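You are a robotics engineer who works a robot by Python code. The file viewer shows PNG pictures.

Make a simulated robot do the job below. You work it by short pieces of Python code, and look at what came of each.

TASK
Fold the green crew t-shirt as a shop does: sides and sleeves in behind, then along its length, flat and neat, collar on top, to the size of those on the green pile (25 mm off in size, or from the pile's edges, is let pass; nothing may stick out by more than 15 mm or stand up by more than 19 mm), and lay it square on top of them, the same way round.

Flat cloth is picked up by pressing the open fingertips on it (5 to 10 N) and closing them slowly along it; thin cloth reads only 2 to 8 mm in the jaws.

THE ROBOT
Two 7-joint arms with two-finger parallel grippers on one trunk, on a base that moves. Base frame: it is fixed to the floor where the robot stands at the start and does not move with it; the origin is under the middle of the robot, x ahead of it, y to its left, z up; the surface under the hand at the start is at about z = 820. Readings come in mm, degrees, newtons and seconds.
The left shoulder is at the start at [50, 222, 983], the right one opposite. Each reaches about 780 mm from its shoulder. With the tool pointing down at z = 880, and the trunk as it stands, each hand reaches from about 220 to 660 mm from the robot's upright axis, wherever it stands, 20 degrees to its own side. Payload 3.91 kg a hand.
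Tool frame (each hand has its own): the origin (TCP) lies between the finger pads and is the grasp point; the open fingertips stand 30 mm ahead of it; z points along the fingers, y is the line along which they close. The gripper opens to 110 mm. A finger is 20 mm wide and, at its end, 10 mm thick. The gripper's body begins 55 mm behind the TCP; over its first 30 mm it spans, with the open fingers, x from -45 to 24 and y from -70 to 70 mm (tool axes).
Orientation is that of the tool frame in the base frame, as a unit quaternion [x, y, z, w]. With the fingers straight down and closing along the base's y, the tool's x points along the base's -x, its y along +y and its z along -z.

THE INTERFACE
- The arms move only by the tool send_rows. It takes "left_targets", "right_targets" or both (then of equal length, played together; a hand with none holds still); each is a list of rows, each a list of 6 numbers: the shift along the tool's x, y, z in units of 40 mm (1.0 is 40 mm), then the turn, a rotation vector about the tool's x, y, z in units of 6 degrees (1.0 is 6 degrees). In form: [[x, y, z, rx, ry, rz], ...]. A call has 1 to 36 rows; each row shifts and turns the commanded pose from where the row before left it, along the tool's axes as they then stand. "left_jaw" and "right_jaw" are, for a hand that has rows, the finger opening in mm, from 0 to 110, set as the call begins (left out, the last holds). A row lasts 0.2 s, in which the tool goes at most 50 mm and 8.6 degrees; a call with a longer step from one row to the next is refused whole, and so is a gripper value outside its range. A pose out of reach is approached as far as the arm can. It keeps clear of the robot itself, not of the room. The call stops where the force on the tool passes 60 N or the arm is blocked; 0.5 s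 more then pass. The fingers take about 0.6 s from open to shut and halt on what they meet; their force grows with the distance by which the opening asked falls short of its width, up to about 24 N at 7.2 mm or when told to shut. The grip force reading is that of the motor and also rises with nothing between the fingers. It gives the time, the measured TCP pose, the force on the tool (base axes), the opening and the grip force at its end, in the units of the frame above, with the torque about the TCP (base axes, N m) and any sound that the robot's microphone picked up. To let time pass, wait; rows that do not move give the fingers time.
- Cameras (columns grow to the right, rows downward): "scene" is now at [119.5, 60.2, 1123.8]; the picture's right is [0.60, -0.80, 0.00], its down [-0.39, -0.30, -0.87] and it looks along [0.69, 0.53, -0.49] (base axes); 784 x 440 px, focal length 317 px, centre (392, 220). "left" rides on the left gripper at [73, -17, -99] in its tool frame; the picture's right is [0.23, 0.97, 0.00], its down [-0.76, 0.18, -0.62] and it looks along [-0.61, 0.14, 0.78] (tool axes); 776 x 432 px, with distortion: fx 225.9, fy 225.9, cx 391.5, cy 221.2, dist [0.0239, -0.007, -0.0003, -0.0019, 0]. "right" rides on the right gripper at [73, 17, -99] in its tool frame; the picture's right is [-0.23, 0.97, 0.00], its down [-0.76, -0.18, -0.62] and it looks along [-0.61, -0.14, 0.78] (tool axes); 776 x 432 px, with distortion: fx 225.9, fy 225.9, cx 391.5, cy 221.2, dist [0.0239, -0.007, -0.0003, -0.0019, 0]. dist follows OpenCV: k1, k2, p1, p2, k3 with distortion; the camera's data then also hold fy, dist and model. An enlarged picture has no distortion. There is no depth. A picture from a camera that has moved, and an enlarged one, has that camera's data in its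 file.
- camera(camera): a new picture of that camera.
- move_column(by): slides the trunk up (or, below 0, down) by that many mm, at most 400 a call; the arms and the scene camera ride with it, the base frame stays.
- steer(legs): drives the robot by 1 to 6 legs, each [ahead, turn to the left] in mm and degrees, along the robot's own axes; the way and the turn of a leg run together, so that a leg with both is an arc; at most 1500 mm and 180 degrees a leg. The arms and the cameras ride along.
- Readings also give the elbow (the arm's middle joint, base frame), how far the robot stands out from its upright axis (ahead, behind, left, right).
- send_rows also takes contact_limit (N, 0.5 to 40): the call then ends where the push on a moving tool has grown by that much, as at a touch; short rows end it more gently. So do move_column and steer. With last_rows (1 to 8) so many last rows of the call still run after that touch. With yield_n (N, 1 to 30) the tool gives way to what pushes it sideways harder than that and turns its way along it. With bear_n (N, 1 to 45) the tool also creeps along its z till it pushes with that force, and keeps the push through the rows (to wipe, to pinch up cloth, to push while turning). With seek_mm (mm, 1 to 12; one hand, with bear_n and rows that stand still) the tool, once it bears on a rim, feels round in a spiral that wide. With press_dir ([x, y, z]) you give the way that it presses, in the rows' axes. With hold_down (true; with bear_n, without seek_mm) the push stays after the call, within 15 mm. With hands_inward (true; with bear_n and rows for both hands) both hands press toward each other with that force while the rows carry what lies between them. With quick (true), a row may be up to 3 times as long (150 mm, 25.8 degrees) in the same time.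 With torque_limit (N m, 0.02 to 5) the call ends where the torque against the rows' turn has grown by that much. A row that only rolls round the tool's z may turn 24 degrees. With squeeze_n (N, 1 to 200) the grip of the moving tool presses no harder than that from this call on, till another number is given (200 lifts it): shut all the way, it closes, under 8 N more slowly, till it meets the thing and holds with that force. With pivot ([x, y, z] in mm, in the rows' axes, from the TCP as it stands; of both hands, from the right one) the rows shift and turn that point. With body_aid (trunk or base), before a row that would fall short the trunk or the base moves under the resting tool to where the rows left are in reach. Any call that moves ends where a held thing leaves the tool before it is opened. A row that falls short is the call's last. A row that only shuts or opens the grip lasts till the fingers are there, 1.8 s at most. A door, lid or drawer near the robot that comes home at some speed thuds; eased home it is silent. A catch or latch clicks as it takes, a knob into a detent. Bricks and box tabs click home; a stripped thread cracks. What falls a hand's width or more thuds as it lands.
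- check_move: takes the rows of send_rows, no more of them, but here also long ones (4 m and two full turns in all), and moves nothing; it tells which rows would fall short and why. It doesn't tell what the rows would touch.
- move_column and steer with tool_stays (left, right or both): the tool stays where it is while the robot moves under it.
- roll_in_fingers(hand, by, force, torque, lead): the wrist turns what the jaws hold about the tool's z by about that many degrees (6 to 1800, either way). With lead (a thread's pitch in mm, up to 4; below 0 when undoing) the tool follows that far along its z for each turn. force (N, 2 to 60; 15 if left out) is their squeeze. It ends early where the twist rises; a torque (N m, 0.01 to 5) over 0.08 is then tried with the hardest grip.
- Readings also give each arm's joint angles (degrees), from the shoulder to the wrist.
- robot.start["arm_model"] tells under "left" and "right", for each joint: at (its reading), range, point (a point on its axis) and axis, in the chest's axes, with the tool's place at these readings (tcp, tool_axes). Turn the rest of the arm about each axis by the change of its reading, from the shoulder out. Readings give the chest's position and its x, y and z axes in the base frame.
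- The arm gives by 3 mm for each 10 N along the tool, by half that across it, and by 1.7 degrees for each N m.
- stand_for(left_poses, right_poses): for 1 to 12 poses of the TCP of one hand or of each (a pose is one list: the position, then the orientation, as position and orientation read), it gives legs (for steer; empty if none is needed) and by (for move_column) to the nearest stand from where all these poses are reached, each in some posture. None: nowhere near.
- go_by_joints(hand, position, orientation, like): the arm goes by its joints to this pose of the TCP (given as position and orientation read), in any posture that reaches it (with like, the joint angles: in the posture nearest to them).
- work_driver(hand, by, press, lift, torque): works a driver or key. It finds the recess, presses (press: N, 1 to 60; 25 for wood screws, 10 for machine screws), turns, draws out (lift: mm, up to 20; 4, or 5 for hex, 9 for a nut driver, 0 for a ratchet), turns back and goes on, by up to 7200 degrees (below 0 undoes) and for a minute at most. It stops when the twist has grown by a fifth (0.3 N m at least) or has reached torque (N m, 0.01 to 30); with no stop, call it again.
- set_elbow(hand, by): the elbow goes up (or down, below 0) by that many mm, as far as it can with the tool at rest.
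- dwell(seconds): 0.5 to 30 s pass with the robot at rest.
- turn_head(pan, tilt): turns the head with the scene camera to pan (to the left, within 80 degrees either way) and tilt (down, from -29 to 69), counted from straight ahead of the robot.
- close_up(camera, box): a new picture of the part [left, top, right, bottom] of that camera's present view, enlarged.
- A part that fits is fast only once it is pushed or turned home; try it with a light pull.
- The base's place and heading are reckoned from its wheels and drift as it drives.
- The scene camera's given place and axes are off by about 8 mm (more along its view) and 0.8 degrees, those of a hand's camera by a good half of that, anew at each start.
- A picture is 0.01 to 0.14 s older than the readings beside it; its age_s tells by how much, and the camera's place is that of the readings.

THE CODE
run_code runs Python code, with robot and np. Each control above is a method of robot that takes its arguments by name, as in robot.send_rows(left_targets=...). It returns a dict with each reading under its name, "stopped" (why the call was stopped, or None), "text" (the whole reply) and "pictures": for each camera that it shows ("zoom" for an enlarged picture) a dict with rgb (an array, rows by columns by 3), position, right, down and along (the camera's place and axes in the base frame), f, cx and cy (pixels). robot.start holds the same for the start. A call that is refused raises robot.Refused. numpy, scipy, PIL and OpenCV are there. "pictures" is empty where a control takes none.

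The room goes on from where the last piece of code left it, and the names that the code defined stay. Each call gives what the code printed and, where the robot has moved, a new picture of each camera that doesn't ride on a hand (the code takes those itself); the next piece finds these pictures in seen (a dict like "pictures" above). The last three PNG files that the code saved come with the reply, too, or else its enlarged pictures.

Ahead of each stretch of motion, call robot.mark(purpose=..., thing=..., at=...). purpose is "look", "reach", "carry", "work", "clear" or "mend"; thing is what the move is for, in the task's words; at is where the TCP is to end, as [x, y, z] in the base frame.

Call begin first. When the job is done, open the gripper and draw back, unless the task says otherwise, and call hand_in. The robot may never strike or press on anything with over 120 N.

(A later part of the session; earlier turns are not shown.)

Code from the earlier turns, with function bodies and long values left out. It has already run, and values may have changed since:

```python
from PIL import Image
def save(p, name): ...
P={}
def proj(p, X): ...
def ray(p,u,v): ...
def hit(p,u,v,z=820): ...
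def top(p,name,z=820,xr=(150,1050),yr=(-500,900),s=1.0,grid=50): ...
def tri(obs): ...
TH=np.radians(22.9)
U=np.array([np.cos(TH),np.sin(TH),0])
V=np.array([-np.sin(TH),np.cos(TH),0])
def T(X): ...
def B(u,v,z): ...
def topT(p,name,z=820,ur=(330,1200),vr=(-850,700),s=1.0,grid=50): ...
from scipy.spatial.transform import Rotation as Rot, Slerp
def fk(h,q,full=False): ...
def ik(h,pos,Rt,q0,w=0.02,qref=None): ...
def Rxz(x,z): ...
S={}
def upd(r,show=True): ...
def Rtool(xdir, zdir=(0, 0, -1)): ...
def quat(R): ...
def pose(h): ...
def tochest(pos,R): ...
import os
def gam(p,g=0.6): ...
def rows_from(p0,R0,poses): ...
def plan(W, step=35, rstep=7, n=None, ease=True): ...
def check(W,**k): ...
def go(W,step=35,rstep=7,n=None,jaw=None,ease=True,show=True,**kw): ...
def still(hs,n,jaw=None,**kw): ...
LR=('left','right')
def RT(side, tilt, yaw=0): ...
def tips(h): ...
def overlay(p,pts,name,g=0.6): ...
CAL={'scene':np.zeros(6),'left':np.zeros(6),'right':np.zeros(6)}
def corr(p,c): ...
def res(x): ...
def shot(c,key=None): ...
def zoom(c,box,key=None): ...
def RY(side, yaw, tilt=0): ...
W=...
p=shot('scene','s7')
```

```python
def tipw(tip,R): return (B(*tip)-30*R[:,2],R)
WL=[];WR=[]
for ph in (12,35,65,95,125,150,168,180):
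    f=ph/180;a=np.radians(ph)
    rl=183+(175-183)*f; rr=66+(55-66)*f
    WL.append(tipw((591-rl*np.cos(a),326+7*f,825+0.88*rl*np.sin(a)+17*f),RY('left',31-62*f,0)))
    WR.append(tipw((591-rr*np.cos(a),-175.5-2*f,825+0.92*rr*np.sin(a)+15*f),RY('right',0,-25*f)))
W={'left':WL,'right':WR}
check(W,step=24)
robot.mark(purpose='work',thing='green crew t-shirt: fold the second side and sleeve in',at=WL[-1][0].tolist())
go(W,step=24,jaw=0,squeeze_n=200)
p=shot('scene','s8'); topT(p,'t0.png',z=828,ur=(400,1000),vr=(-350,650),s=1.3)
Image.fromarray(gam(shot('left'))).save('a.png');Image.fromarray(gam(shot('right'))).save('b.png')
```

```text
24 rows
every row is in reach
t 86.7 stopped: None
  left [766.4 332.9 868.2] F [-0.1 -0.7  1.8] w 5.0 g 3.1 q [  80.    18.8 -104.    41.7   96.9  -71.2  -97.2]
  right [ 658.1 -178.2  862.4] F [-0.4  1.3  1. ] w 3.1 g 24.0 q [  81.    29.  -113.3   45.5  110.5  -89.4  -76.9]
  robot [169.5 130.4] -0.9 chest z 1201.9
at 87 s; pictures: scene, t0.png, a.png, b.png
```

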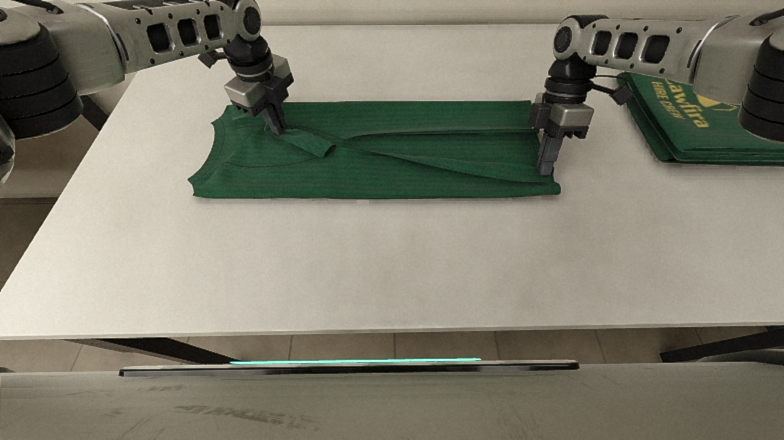

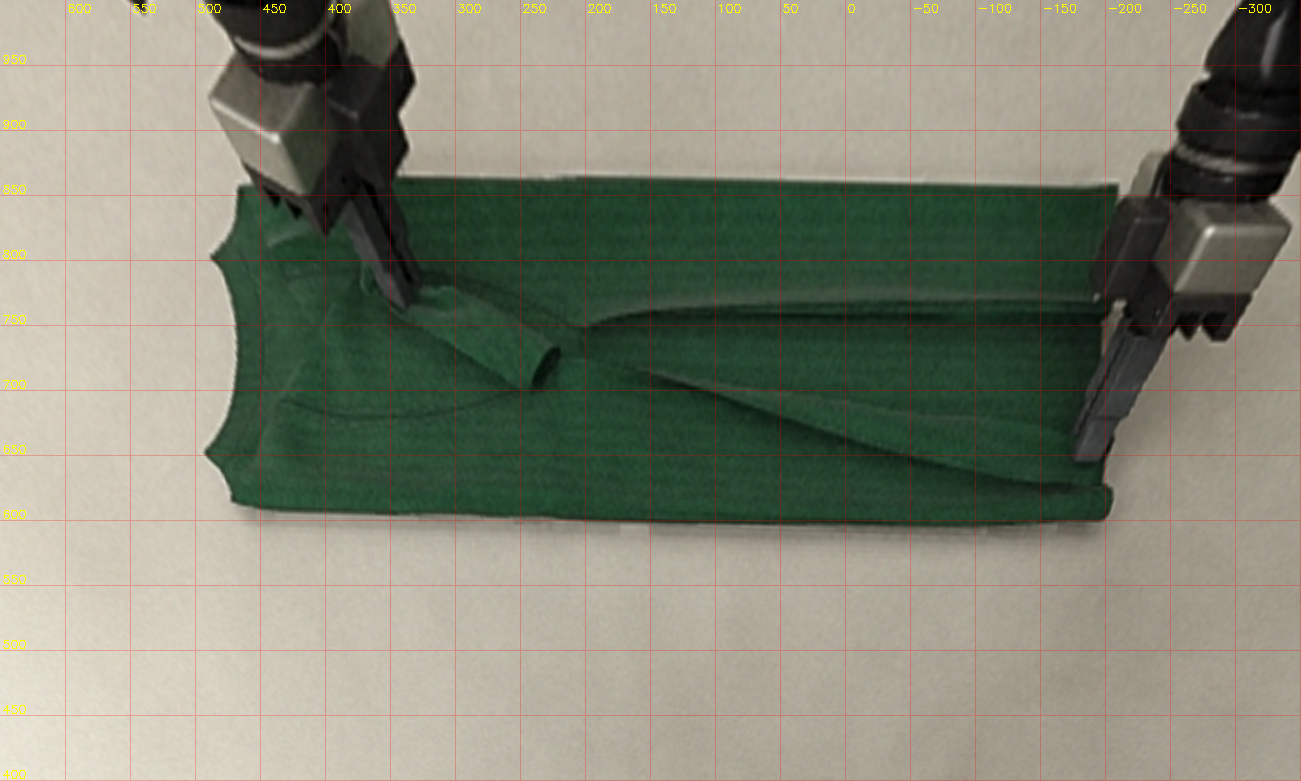

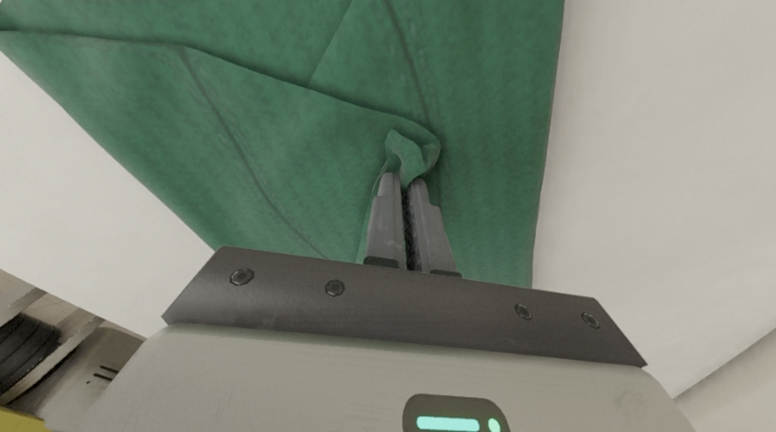

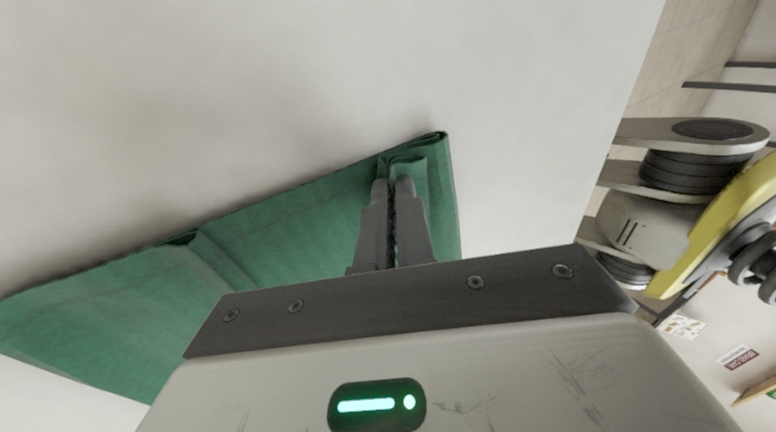

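```python
W={'left':[tipw((752,335,852),RY('left',-31,-10)),tipw((738,337,847),RY('left',-31,-18))],
   'right':[tipw((640,-178,843),RY('right',0,-33)),tipw((634,-178,842),RY('right',0,-40))]}
check(W,step=10,rstep=4)
go(W,step=10,rstep=4)
p=shot('scene','s8'); topT(p,'t0.png',z=828,ur=(400,1000),vr=(-350,650),s=1.3)
Image.fromarray(gam(shot('left'))).save('a.png');Image.fromarray(gam(shot('right'))).save('b.png')
```

```text
7 rows
every row is in reach
t 88.6 stopped: None
  left [747.6 333.  878.3] F [-0.3 -1.2  0.1] w 4.9 g 3.4 q [  77.1   -0.4 -105.8    6.9   98.   -89.7 -111.9]
  right [ 651.4 -176.5  868.7] F [-0.5  1.   0.4] w 3.0 g 23.5 q [  73.5   11.6 -114.     9.1  112.  -107.5  -94.2]
  robot [169.5 130.4] -0.9 chest z 1201.6
at 89 s; pictures: scene, t0.png, a.png, b.png
```

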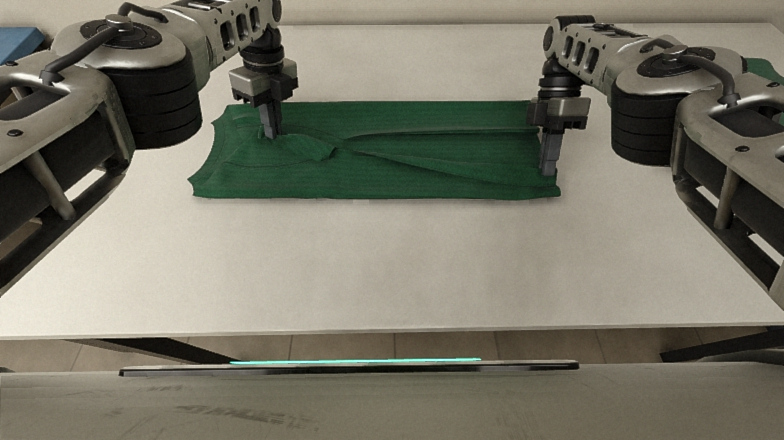

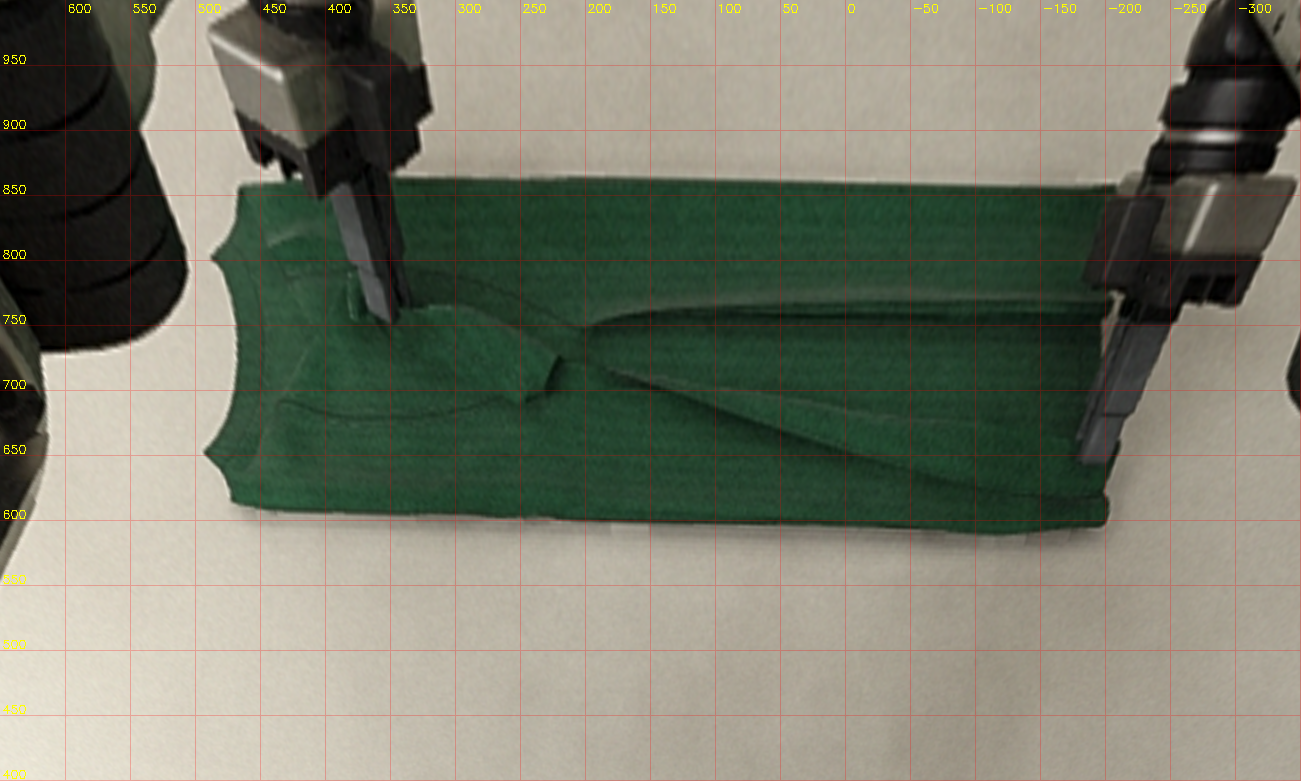

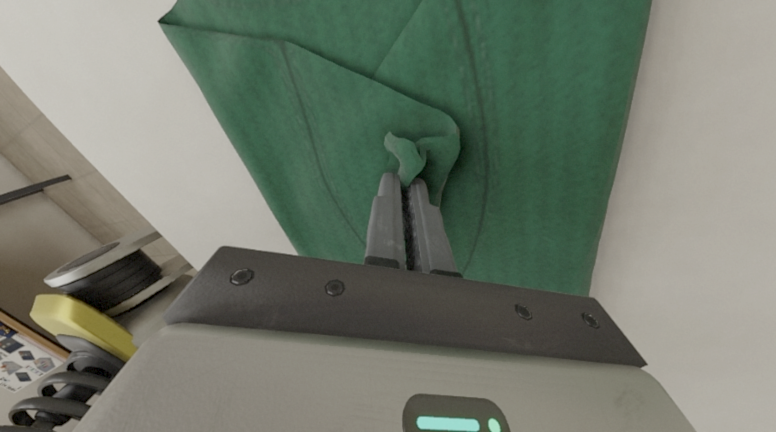

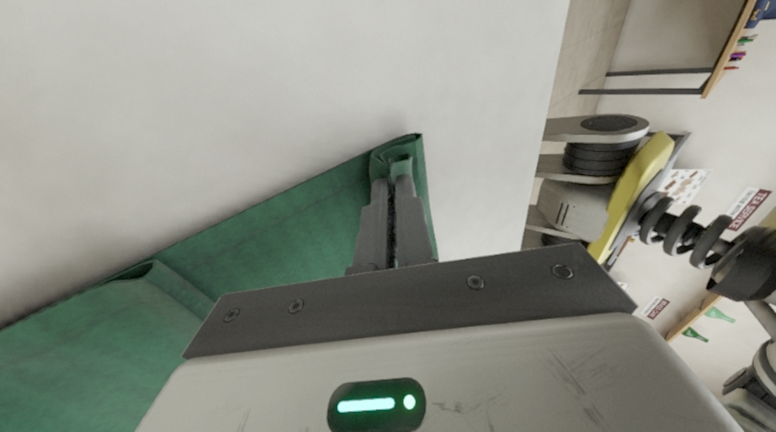

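```python
W={'left':[tipw((760,334,858),RY('left',-31,-4))],'right':[tipw((643,-178,846),RY('right',0,-28))]}
go(W,step=10,rstep=4,show=False)
robot.mark(purpose='clear',thing='green crew t-shirt',at=B(770,330,895).tolist())
W={'left':[tipw((768,330,862),RY('left',-31,3))],'right':[tipw((653,-178,852),RY('right',0,-12))]}
go(W,n=4,jaw=60,ease=False)
p=shot('scene','s8'); topT(p,'t0.png',z=828,ur=(400,1000),vr=(-350,650),s=1.3)
Image.fromarray(gam(shot('left'))).save('a.png');Image.fromarray(gam(shot('right'))).save('b.png')
```

```text
t 91.4 stopped: None
  left [766.9 331.  891.6] F [-0.3 -0.6  0.6] w 60.0 g 0.1 q [  83.6   22.5 -105.4   49.3   97.5  -69.7  -94. ]
  right [ 659.6 -178.1  881.4] F [-1.3  0.6 -3. ] w 60.2 g 0.0 q [  88.8   40.  -116.4   68.   105.4  -75.2  -66.6]
  robot [169.5 130.4] -0.9 chest z 1202.0
at 91 s; pictures: scene, t0.png, a.png, b.png
```

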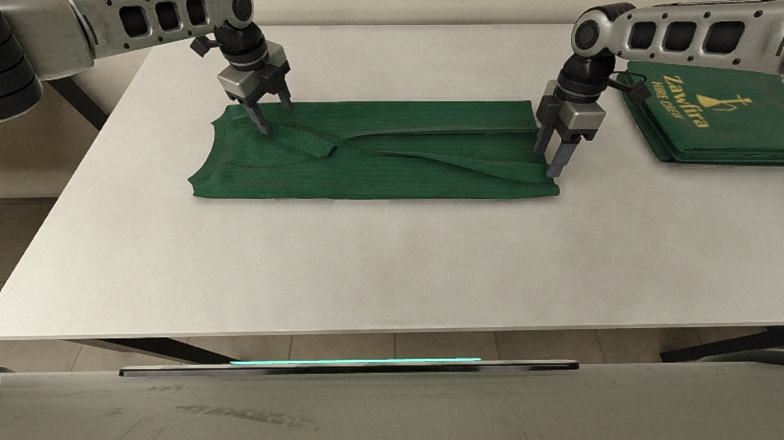

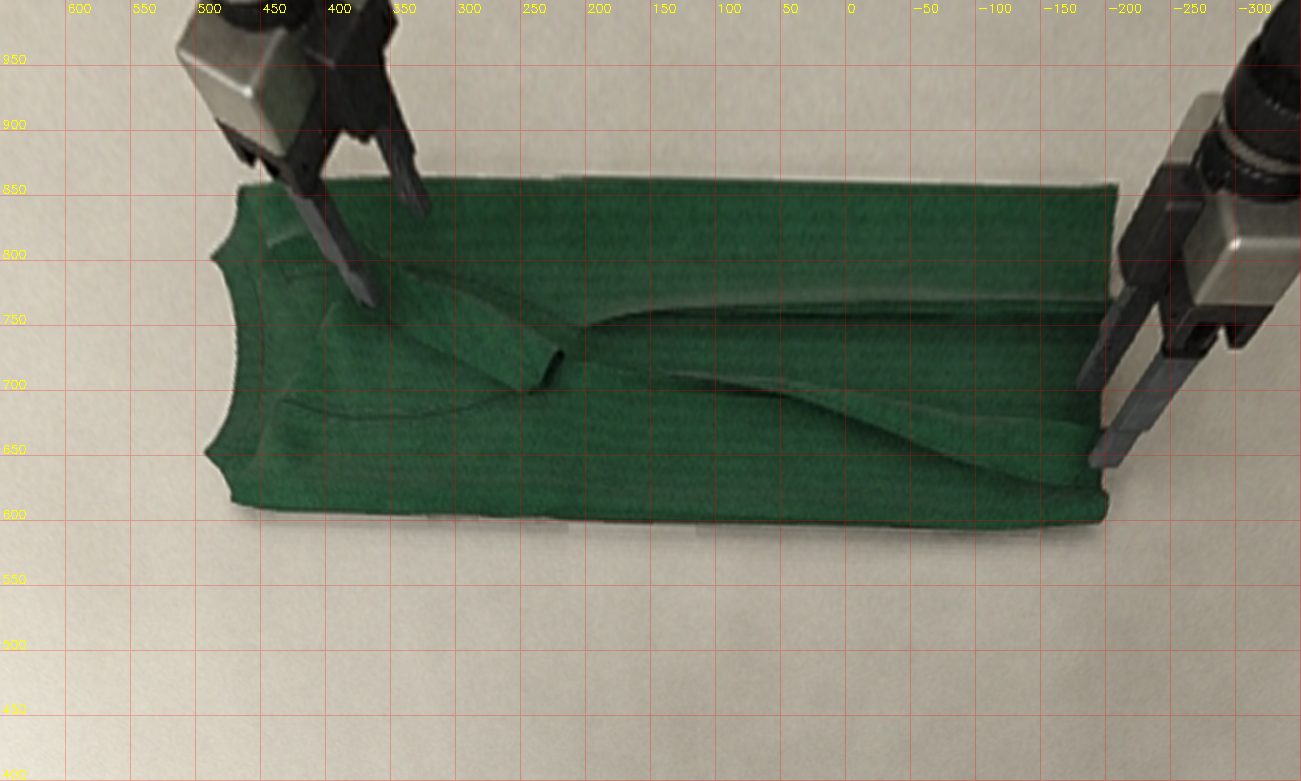

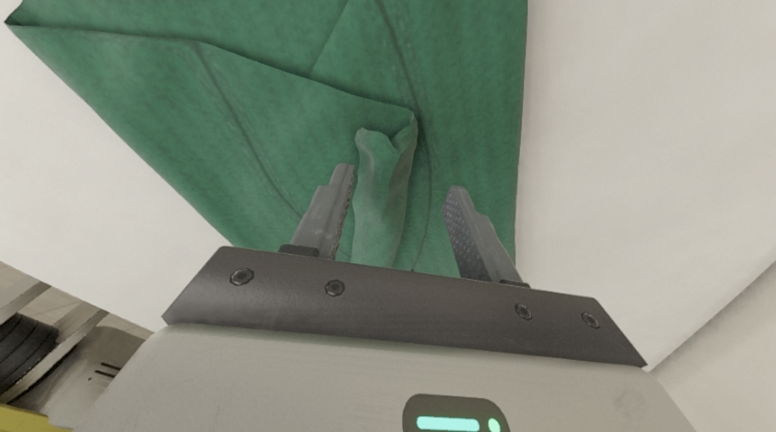

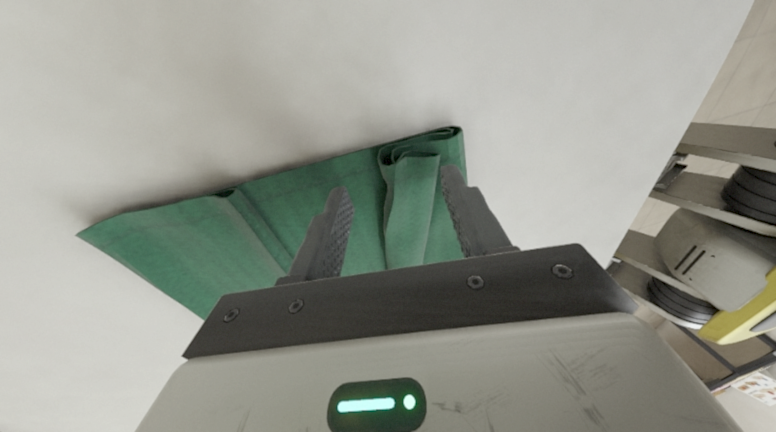

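```python
a=gam(zoom('scene',[225,100,365,178],'za'));b=gam(zoom('left',[300,85,470,275],'zb'))
c=gam(zoom('scene',[450,130,580,203],'zc'));d=gam(zoom('right',[340,110,490,270],'zd'))
Image.fromarray(a).save('a.png');Image.fromarray(np.vstack([b,d])).save('b.png');Image.fromarray(c).save('c.png')
```

```text
at 91 s; pictures: a.png, b.png, c.png
```

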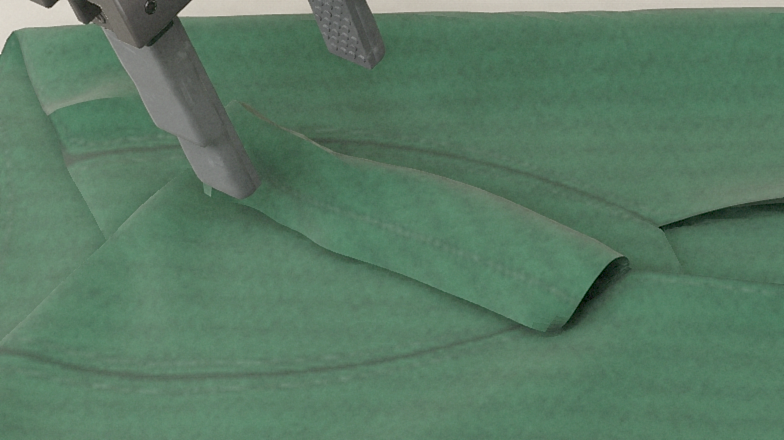

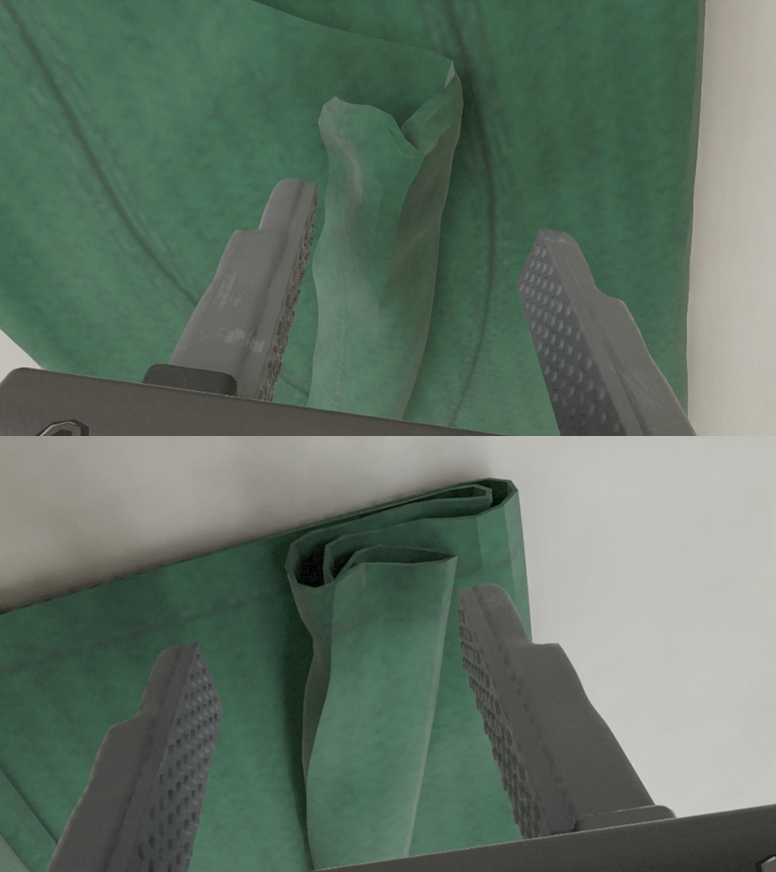

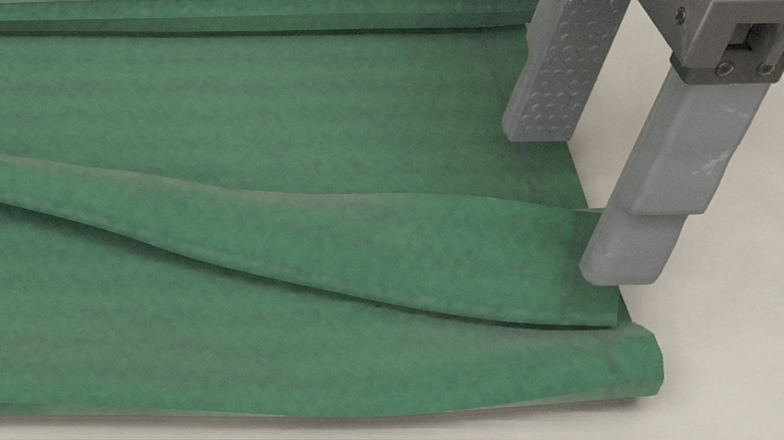

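```python
for n,o in [('seam corner',[('zc',616,323),('zd',457,122)]),('fold top',[('zc',655,338),('zd',512,62)]),('fold bottom',[('zc',657,395),('zd',505,43)]),('tip',[('za',208,193),('zb',325,105)]),('apex',[('za',237,100),('zb',452,62)])]:
    X,e=tri([(P[k],u,v) for k,u,v in o]);print(n,T(X),e)
for uv in [(545,332),(625,260),(330,250),(400,165),(260,215)]: print(uv,T(hit(P['za'],*uv,834)),T(hit(P['za'],*uv,845)))
for uv in [(450,315),(450,195),(250,268),(250,190),(50,215),(50,162)]: print(uv,T(hit(P['zc'],*uv,832)),T(hit(P['zc'],*uv,842)))
```

```text
seam corner [ 615.8 -185.6  839.2] [0.1 0.1]
fold top [ 604.8 -195.6  843.1] [3.2 3.2]
fold bottom [ 597.1 -197.4  827.8] [0.5 0.5]
tip [752.1 366.6 840.6] [0.3 0.3]
apex [789.7 363.7 846.6] [4.3 4.3]
(545, 332) [689.7 241.6 834. ] [679.9 238.7 845. ]
(625, 260) [722.6 215.9 834. ] [712.1 213.6 845. ]
(330, 250) [729.9 321.4 834. ] [719.2 316.7 845. ]
(400, 165) [771.8 301.7 834. ] [760.2 297.5 845. ]
(260, 215) [747.7 349.1 834. ] [736.6 343.8 845. ]
(450, 315) [ 625.4 -139.6  832. ] [ 617.9 -134.1  842. ]
(450, 195) [ 673.4 -151.3  832. ] [ 664.9 -145.5  842. ]
(250, 268) [645.3 -81.  832. ] [637.4 -76.8 842. ]
(250, 190) [677. -87. 832.] [668.5 -82.7 842. ]
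(50, 215) [668.2 -21.  832. ] [659.9 -18.  842. ]
(50, 162) [690.4 -24.  832. ] [681.6 -20.9 842. ]
at 91 s; pictures: none, as the robot has not moved
```

```python
def trail(h,pt,yaw,tilt,w):
    # pose that puts the lower edge of the trailing finger's pad at pt
    R=RY(h,yaw,tilt); s=-1 if h=='left' else 1
    y=R[:,1]; n=B(np.cos(np.radians(yaw)),np.sin(np.radians(yaw)),0)
    y=y if y@n>0 else -y
    return (B(*pt)+y*w/2-30*R[:,2],R)
w=70
WL=[trail('left',p,-31,25,w) for p in [(712,310,866),(702,302,848),(704,301,836),(745,276,835.5),(795,245,836),(812,235,865)]]
WR=[trail('right',p,0,25,w) for p in [(618,-150,862),(614,-135,846),(616,-135,833),(670,-135,832.5),(722,-135,833),(735,-135,865)]]
W={'left':WL,'right':WR}
check(W,step=14)
robot.mark(purpose='mend',thing='green crew t-shirt: stroke the rolled-back cuff and seam edge flat',at=WL[-1][0].tolist())
go({h:W[h][:3] for h in W},step=16,jaw=w)
Image.fromarray(gam(shot('left'))).save('a.png');Image.fromarray(gam(shot('right'))).save('b.png')
```

```text
21 rows
every row is in reach
t 93.8 stopped: None
  left [719.8 290.7 877.8] F [ 0.1 -0.4  1.3] w 70.0 g 0.0 q [  83.8   38.7 -109.7   86.4   74.6  -43.2  -63.9]
  right [ 634.9 -134.7  874.9] F [-2.1  2.5  0.7] w 70.2 g 0.1 q [  90.3   54.9 -121.4  108.6   51.9  -49.7  -18.6]
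  robot [169.5 130.4] -0.9 chest z 1201.2
at 94 s; pictures: scene, a.png, b.png
```

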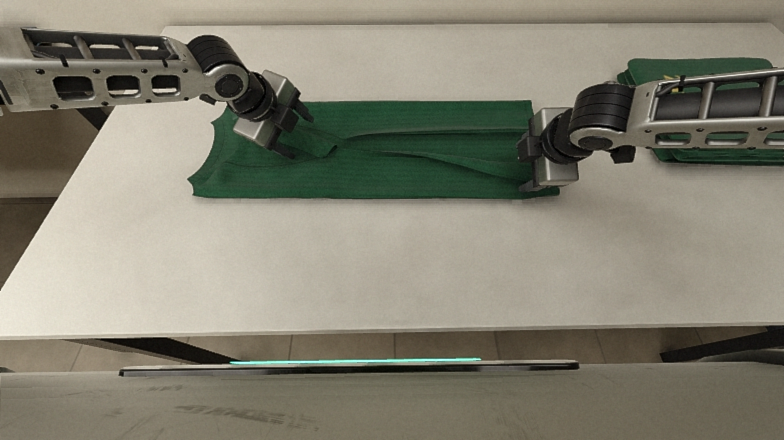

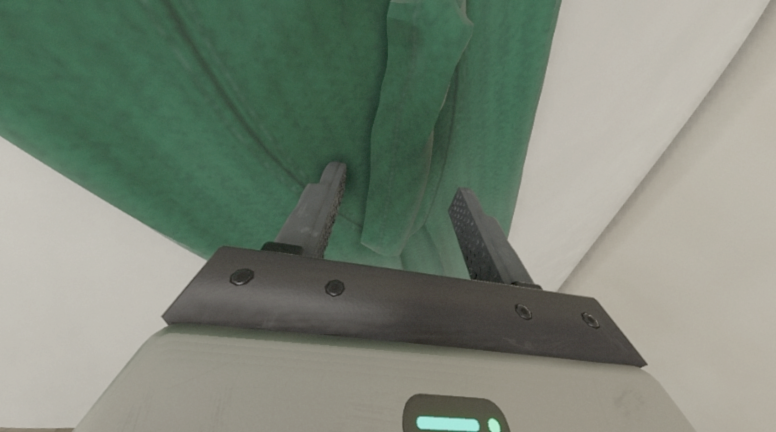

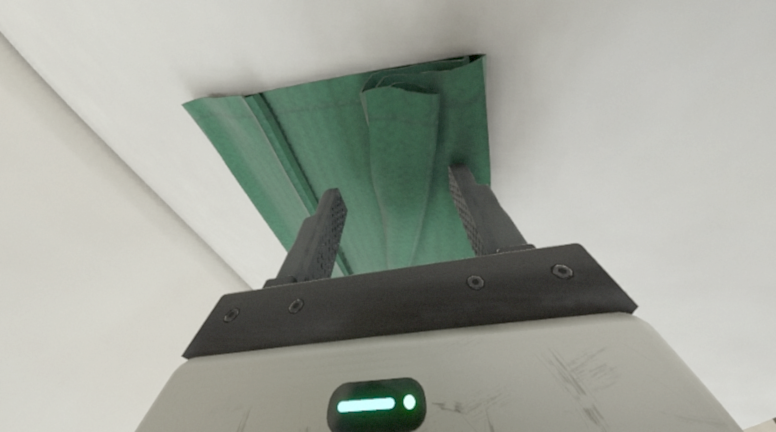

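```python
go({h:W[h][3:] for h in W},step=14)
p=shot('scene','s9'); topT(p,'t0.png',z=828,ur=(400,1000),vr=(-350,650),s=1.3)
Image.fromarray(gam(shot('left'))).save('a.png');Image.fromarray(gam(shot('right'))).save('b.png')
```

```text
t 96.8 stopped: None
  left [828.  224.7 907.8] F [ 0.1 -1.2 -0.9] w 70.0 g 0.1 q [  81.    13.8 -100.1   45.4   90.9  -50.   -87.5]
  right [ 753.9 -134.9  906.6] F [-3.1  2.2 -2.1] w 70.2 g 0.1 q [  91.5   40.5 -116.8   79.5   76.1  -46.2  -41.9]
  robot [169.5 130.4] -0.9 chest z 1202.1
at 97 s; pictures: scene, t0.png, a.png, b.png
```

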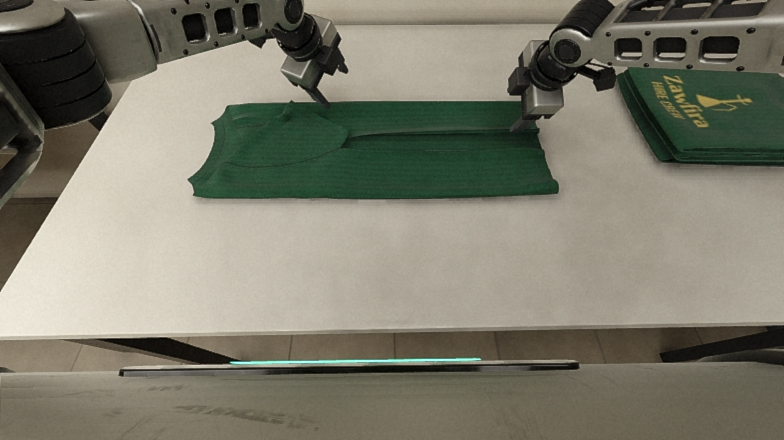

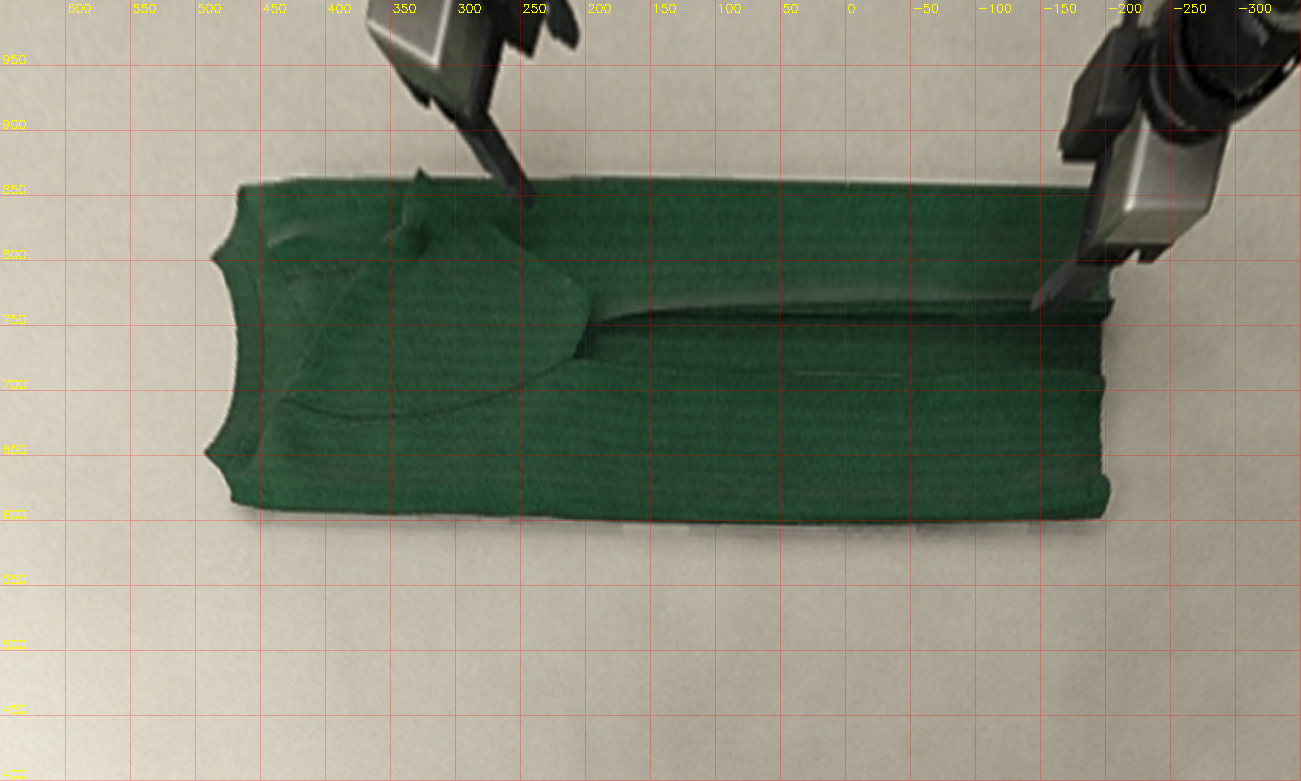

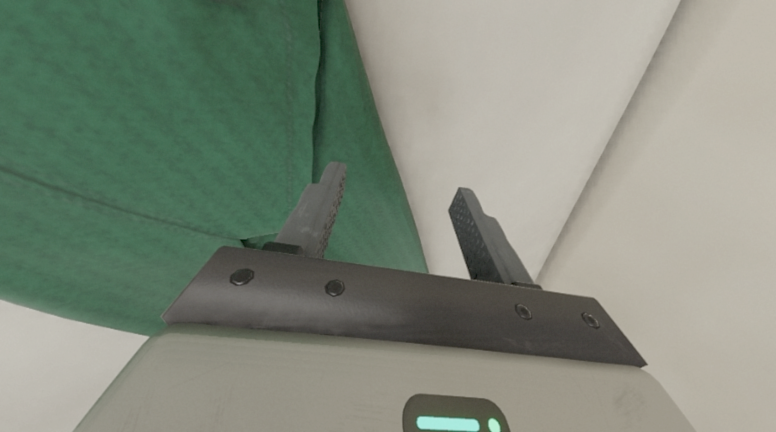

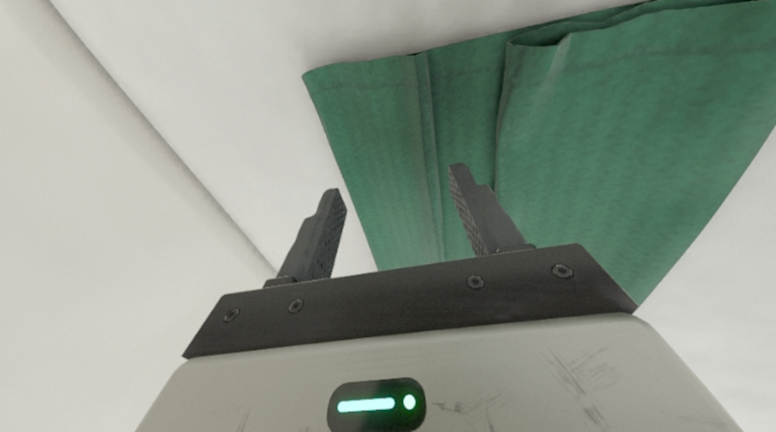

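```python
a=gam(zoom('scene',[240,80,370,153],'za'));c=gam(zoom('scene',[180,80,400,204],'zc'))
d=gam(zoom('right',[290,0,776,270],'zd'))
Image.fromarray(a).save('a.png');Image.fromarray(d).save('b.png');Image.fromarray(c).save('c.png')
```

```text
at 97 s; pictures: a.png, b.png, c.png
```

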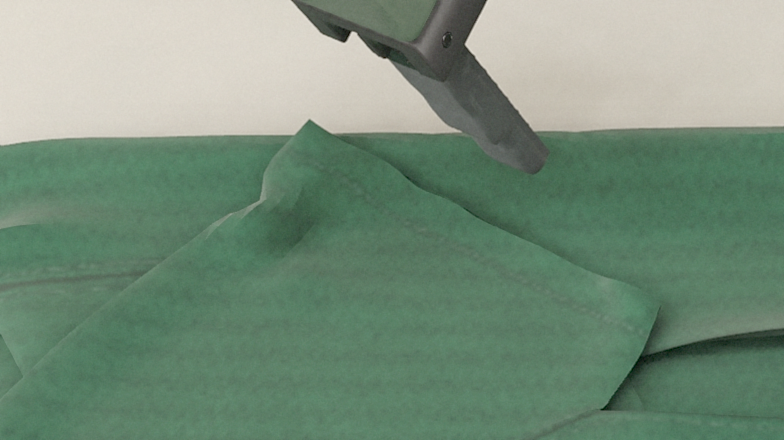

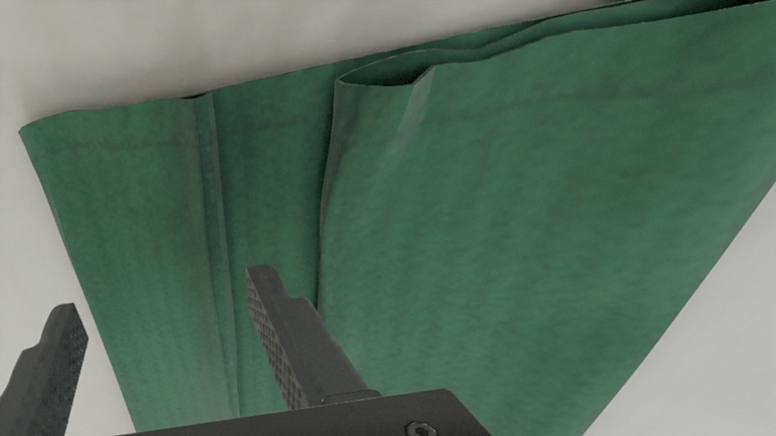

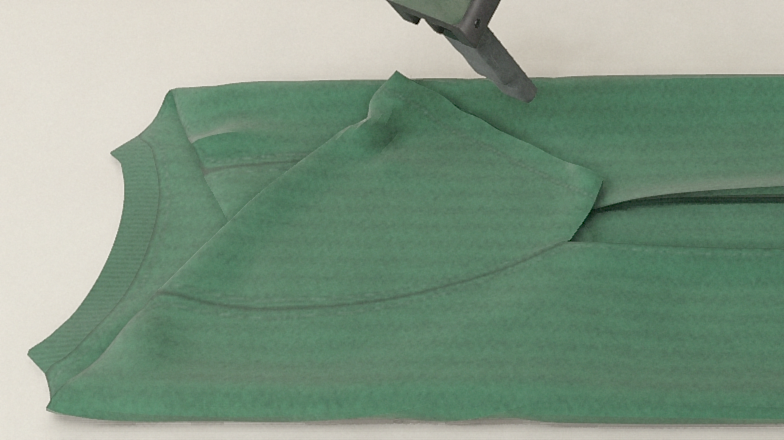

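```python
def hitu(p,u,v,U0):
    d=ray(p,u,v);o=np.asarray(p['position']);return o+d*(U0-o@U)/(d@U)
br=corr(P['br'],CAL['right']);bl=corr(P['bl'],CAL['left'])
for U0 in (40,55,68):
    print(U0,'hipR',T(hitu(br,610,153,U0)),'hipL',T(hitu(bl,158,152,U0)))
def hitv(p,u,v,V0):
    d=ray(p,u,v);o=np.asarray(p['position']);return o+d*(V0-o@V)/(d@V)
for V0 in (-30,-10,10,30): print(V0,'pelvis side R',T(hitv(br,535,200,V0)),'disc',T(hitv(br,610,153,V0)),T(hitv(br,535,150,V0)))
s1=corr(P['s1'],CAL['scene']);print('right front leg foot',T(hit(s1,563,384,0)),'corner',T(hit(s1,693,178,821)),'cabinet foot',T(hit(s1,530,258,0)),T(hit(s1,760,440,0)))
dn=corr(P['down'],CAL['scene']);print(T(hit(dn,620,222,0)),T(hit(dn,652,62,0)),T(hit(dn,780,285,0)))
r=robot.stand_for(left_poses=[list(B(820,-180,855))+quat(Rtool((-1,0,0))),list(B(820,200,870))+quat(Rtool((-1,0,0)))],right_poses=[list(B(630,-180,855))+quat(Rtool((-1,0,0))),list(B(630,200,870))+quat(Rtool((-1,0,0)))])
print(r['text'] if 'text' in r else r)
```

```text
40 hipR [ 40.  -40.4 861.1] hipL [ 40.  313.8 875.7]
55 hipR [ 55.  -54.1 896.2] hipL [ 55.  326.9 910.4]
68 hipR [ 68.  -66.  926.7] hipL [ 68.  338.3 940.4]
-30 pelvis side R [124.3 -30.  964. ] disc [ 28.7 -30.  834.6] [ 95.7 -30.  809.2]
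-10 pelvis side R [110.8 -10.  924.2] disc [  6.8 -10.  783.4] [ 79.7 -10.  755.8]
10 pelvis side R [ 97.4  10.  884.4] disc [-15.1  10.  732.2] [ 63.8  10.  702.4]
30 pelvis side R [ 83.9  30.  844.6] disc [-36.9  30.  681.1] [ 47.8  30.  649. ]
right front leg foot [ 382.7 -918.8    0. ] corner [ 353.1 -958.5  821. ] cabinet foot [  943.  -1387.1     0. ] [  -33.9 -1303.6     0. ]
[ 379.1 -929.1    0. ] [ 1106.9 -1401.8     0. ] [   79.6 -1376.2     0. ]
legs: None
by: None
at 97 s; pictures: scene
```

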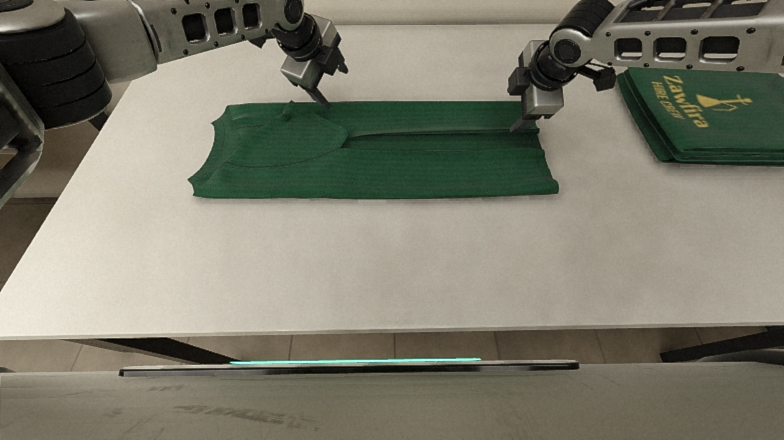

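```python
def RV(xs,tu=0,tv=0):
    # closing along v; tool x toward xs*u; tu: fingers lean toward +u, tv: toward +v
    R=Rtool((xs,0,0))
    return Rot.from_rotvec(U*np.radians(tv)).as_matrix()@Rot.from_rotvec(-V*np.radians(tu)).as_matrix()@R
print(T(RV(-1,20,30)[:,2]*100))
def rel(u,v,z,du=270-169.5,dv=0): return B(u-du,v+130.4-dv,z)
def chk(W,n=30):
    rw=plan(W,n=n,ease=False); return robot.check_move(**{h+'_targets':rw[h] for h in rw})['text']
for L in (100,140,170,200):
    W={'right':[(rel(820,-250,960),RV(1)),(rel(820,-L,950),RV(1)),(rel(820,-L,855),RV(1))],
       'left':[(rel(680,100,960),RV(-1)),(rel(630,-L,950),RV(-1)),(rel(630,-L,855),RV(-1))]}
    print(L,chk(W))
```

```text
[ 34.2  47.  -81.4]
100 every row is in reach
140 every row is in reach
170 every row is in reach
200 left hand would fall short: row 30 (row 30: joint 2 at its end (1 is at the shoulder); short by 15.0 mm and 0.0 degrees; the last pose is in reach with the trunk moved by -50.0 mm; with body_aid the robot looks for a place from which the rows are in reach)
at 97 s; pictures: scene
```

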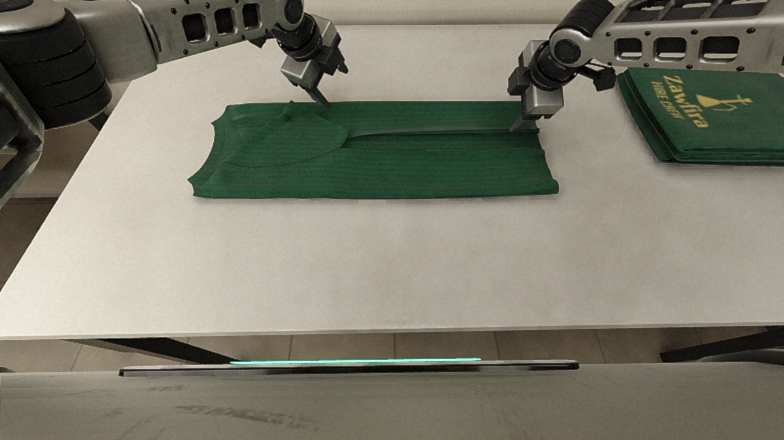

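```python
def rel(u,v,z,u0=265,v0=-10,cz=1202):
    return B(u-u0+169.5,v-v0+130.4,z-cz+1202)
def two(v,z,tu,tv,uf=810,un=635,**k):
    Rf=RV(1,tu,tv);Rn=RV(-1,tu,tv)
    return (rel(uf,v,z,**k)-30*Rf[:,2],Rf),(rel(un,v,z,**k)-30*Rn[:,2],Rn)
def seq(L,pre=True):
    W={'right':[a for a,b in L],'left':[b for a,b in L]}
    return W
def chk(W,n=36):
    rw=plan(W,n=n,ease=False); return robot.check_move(**{h+'_targets':rw[h] for h in rw})['text']
for cz,tu in ((1190,10),(1230,10),(1230,25)):
    L=[two(-180,930,0,0,cz=1190),two(-180,825,0,0,cz=1190),two(-180,1000,tu/2,-10,cz=cz),two(-180,1240,tu,-25,cz=cz)]
    print(cz,tu,chk(seq(L)))
for cz,tu,tv,c in ((1130,30,10,190),(1130,25,20,190),(1130,20,0,170),(1130,35,15,220),(1130,25,25,240)):
    L=[two(-180,930,0,0,cz=1190),two(-180,1240,20,-25,cz=1230),two(0,1100,20,-15,cz=1230),two(c,850,tu,tv,cz=cz)]
    print(cz,tu,tv,c,chk(seq(L)))
```

```text
1190 10 left hand would fall short: row 36 (row 36: the arm would meet the other arm; short by 9.0 mm and 1.0 degrees; another posture of the arm reaches the last pose; with body_aid the robot looks for a place from which the rows are in reach)
1230 10 every row is in reach
1230 25 every row is in reach
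1130 30 10 190 every row is in reach
1130 25 20 190 every row is in reach
1130 20 0 170 right hand would fall short: row 35, 36 (row 35: joint 2 at its end (1 is at the shoulder); short by 13.0 mm and 1.0 degrees; no clear posture reaches the last pose from here; it does with the base 200.0 mm ahead and 0.0 to the left; with body_aid the robot looks for a place from which the rows are in reach)
1130 35 15 220 right hand would fall short: row 36 (row 36: joint 2 at its end (1 is at the shoulder); short by 17.0 mm and 2.0 degrees; no clear posture reaches the last pose from here; it does with the base 100.0 mm ahead and 0.0 to the left; it does with the tool turned by [24.0, 5.0, 17.0] degrees about the base axes; with body_aid the robot looks for a place from which the rows are in reach)
1130 25 25 240 right hand would fall short: row 36 (row 36: joint 2 at its end (1 is at the shoulder); short by 14.0 mm and 2.0 degrees; no clear posture reaches the last pose from here; it does with the base 100.0 mm ahead and 0.0 to the left; it does with the tool turned by [27.0, -14.0, -1.0] degrees about the base axes; with body_aid the robot looks for a place from which the rows are in reach)
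at 97 s; pictures: scene
```

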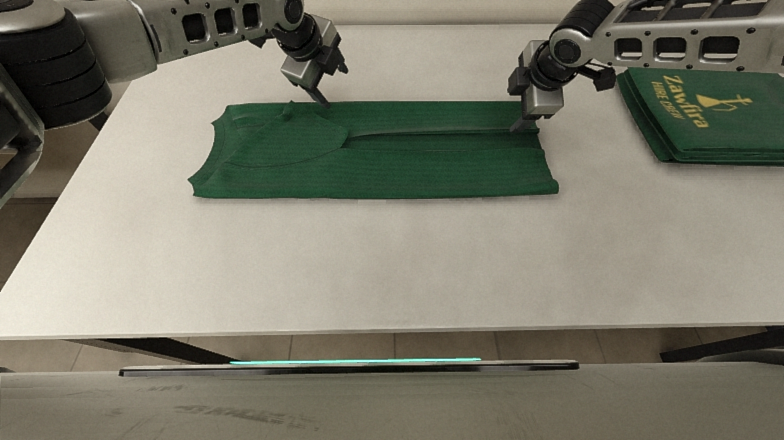

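```python
robot.mark(purpose='reach',thing='green crew t-shirt: hem',at=B(810,-178,855).tolist())
W={'right':[(B(735,-125,960),RY('right',35,12)),(B(712,-90,1000),RV(1))],'left':[(B(760,215,965),RY('left',25,15)),(B(600,170,1000),RV(-1))]}
check(W)
go(W,jaw=36)
x,y,hd=S['robot x, y, heading']; hd-=np.degrees(TH)
r=upd(robot.steer(legs=[[-75,0],[0,-70-hd],[115,0],[60,70]]))
print(r['text'][-400:])
```

```text
20 rows
every row is in reach
t 101.2 stopped: None
  left [ 600.   171.1 1000.2] F [1.8 0.9 1.5] w 36.0 g 0.0 q [  99.6   21.2 -103.9   96.8   97.8  -78.9   74.3]
  right [ 712.   -90.7 1000.8] F [-1.1 -0.2 -2.4] w 36.2 g 0.2 q [  99.    33.5 -107.7   72.8  101.2  -80.  -143.7]
  robot [169.5 130.4] -0.9 chest z 1201.3
t 109.1 stopped: None
  left [ 612.6   48.1 1000.7] F [-0.8 -1.3  0.1] w 36.0 g 0.0 q [  99.5   21.4 -103.7   96.8   97.8  -78.8   74.2]
  right [ 733.1 -209.7 1000.5] F [-0.5  2.7 -1.3] w 36.2 g 0.1 q [  98.8   33.4 -107.5   72.6  101.1  -80.3 -143.6]
  robot [181.9 -10.9] 1.3 chest z 1201.3
asp_force: 0.1
right_joint angles: [98.8, 33.4, -107.5, 72.6, 101.1, -80.3, -143.6]
right_elbow: [603.0, -148.0, 1235.0]
trunk travel left (down, up): [-443.0, 39.0]
robot x, y, heading: [171.8, 60.7, 24.2]
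stands out: [650.0, 290.0, 380.0, 440.0]
chest position: [171.8, 64.8, 1201.3]
chest axes: [[0.9133, 0.4072, 0.0001], [-0.4072, 0.9133, 0.0002], [0.0, -0.0002, 1.0]]
head pan, tilt: [0.0, 60.0]
at 109 s; pictures: scene
```

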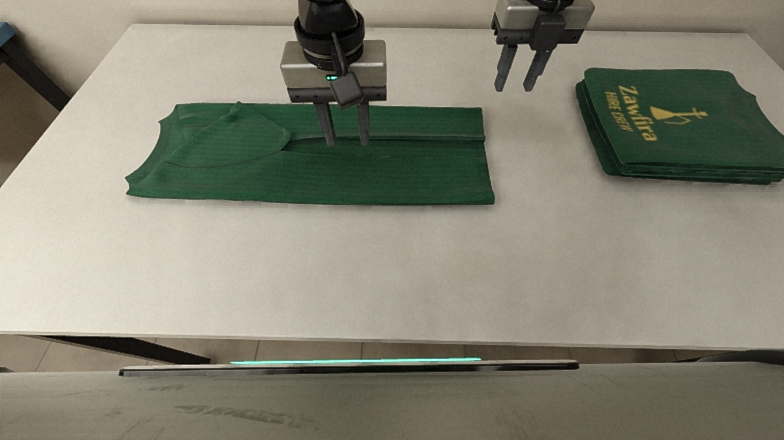

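```python
p=shot('scene','s10'); topT(p,'t0.png',z=828,ur=(300,1050),vr=(-850,600),s=1.0)
print('edge',T(hit(p,100,333,821)),T(hit(p,392,340,821)),T(hit(p,700,347,821)))
p=zoom('scene',[560,55,784,195],'pz4'); topT(p,'t1.png',z=868,ur=(600,1000),vr=(-820,-370),s=2);
```

```text
edge [375.4 409.2 821. ] [368.6 -16.3 821. ] [ 362.1 -459.5  821. ]
at 109 s; pictures: t0.png, t1.png
```

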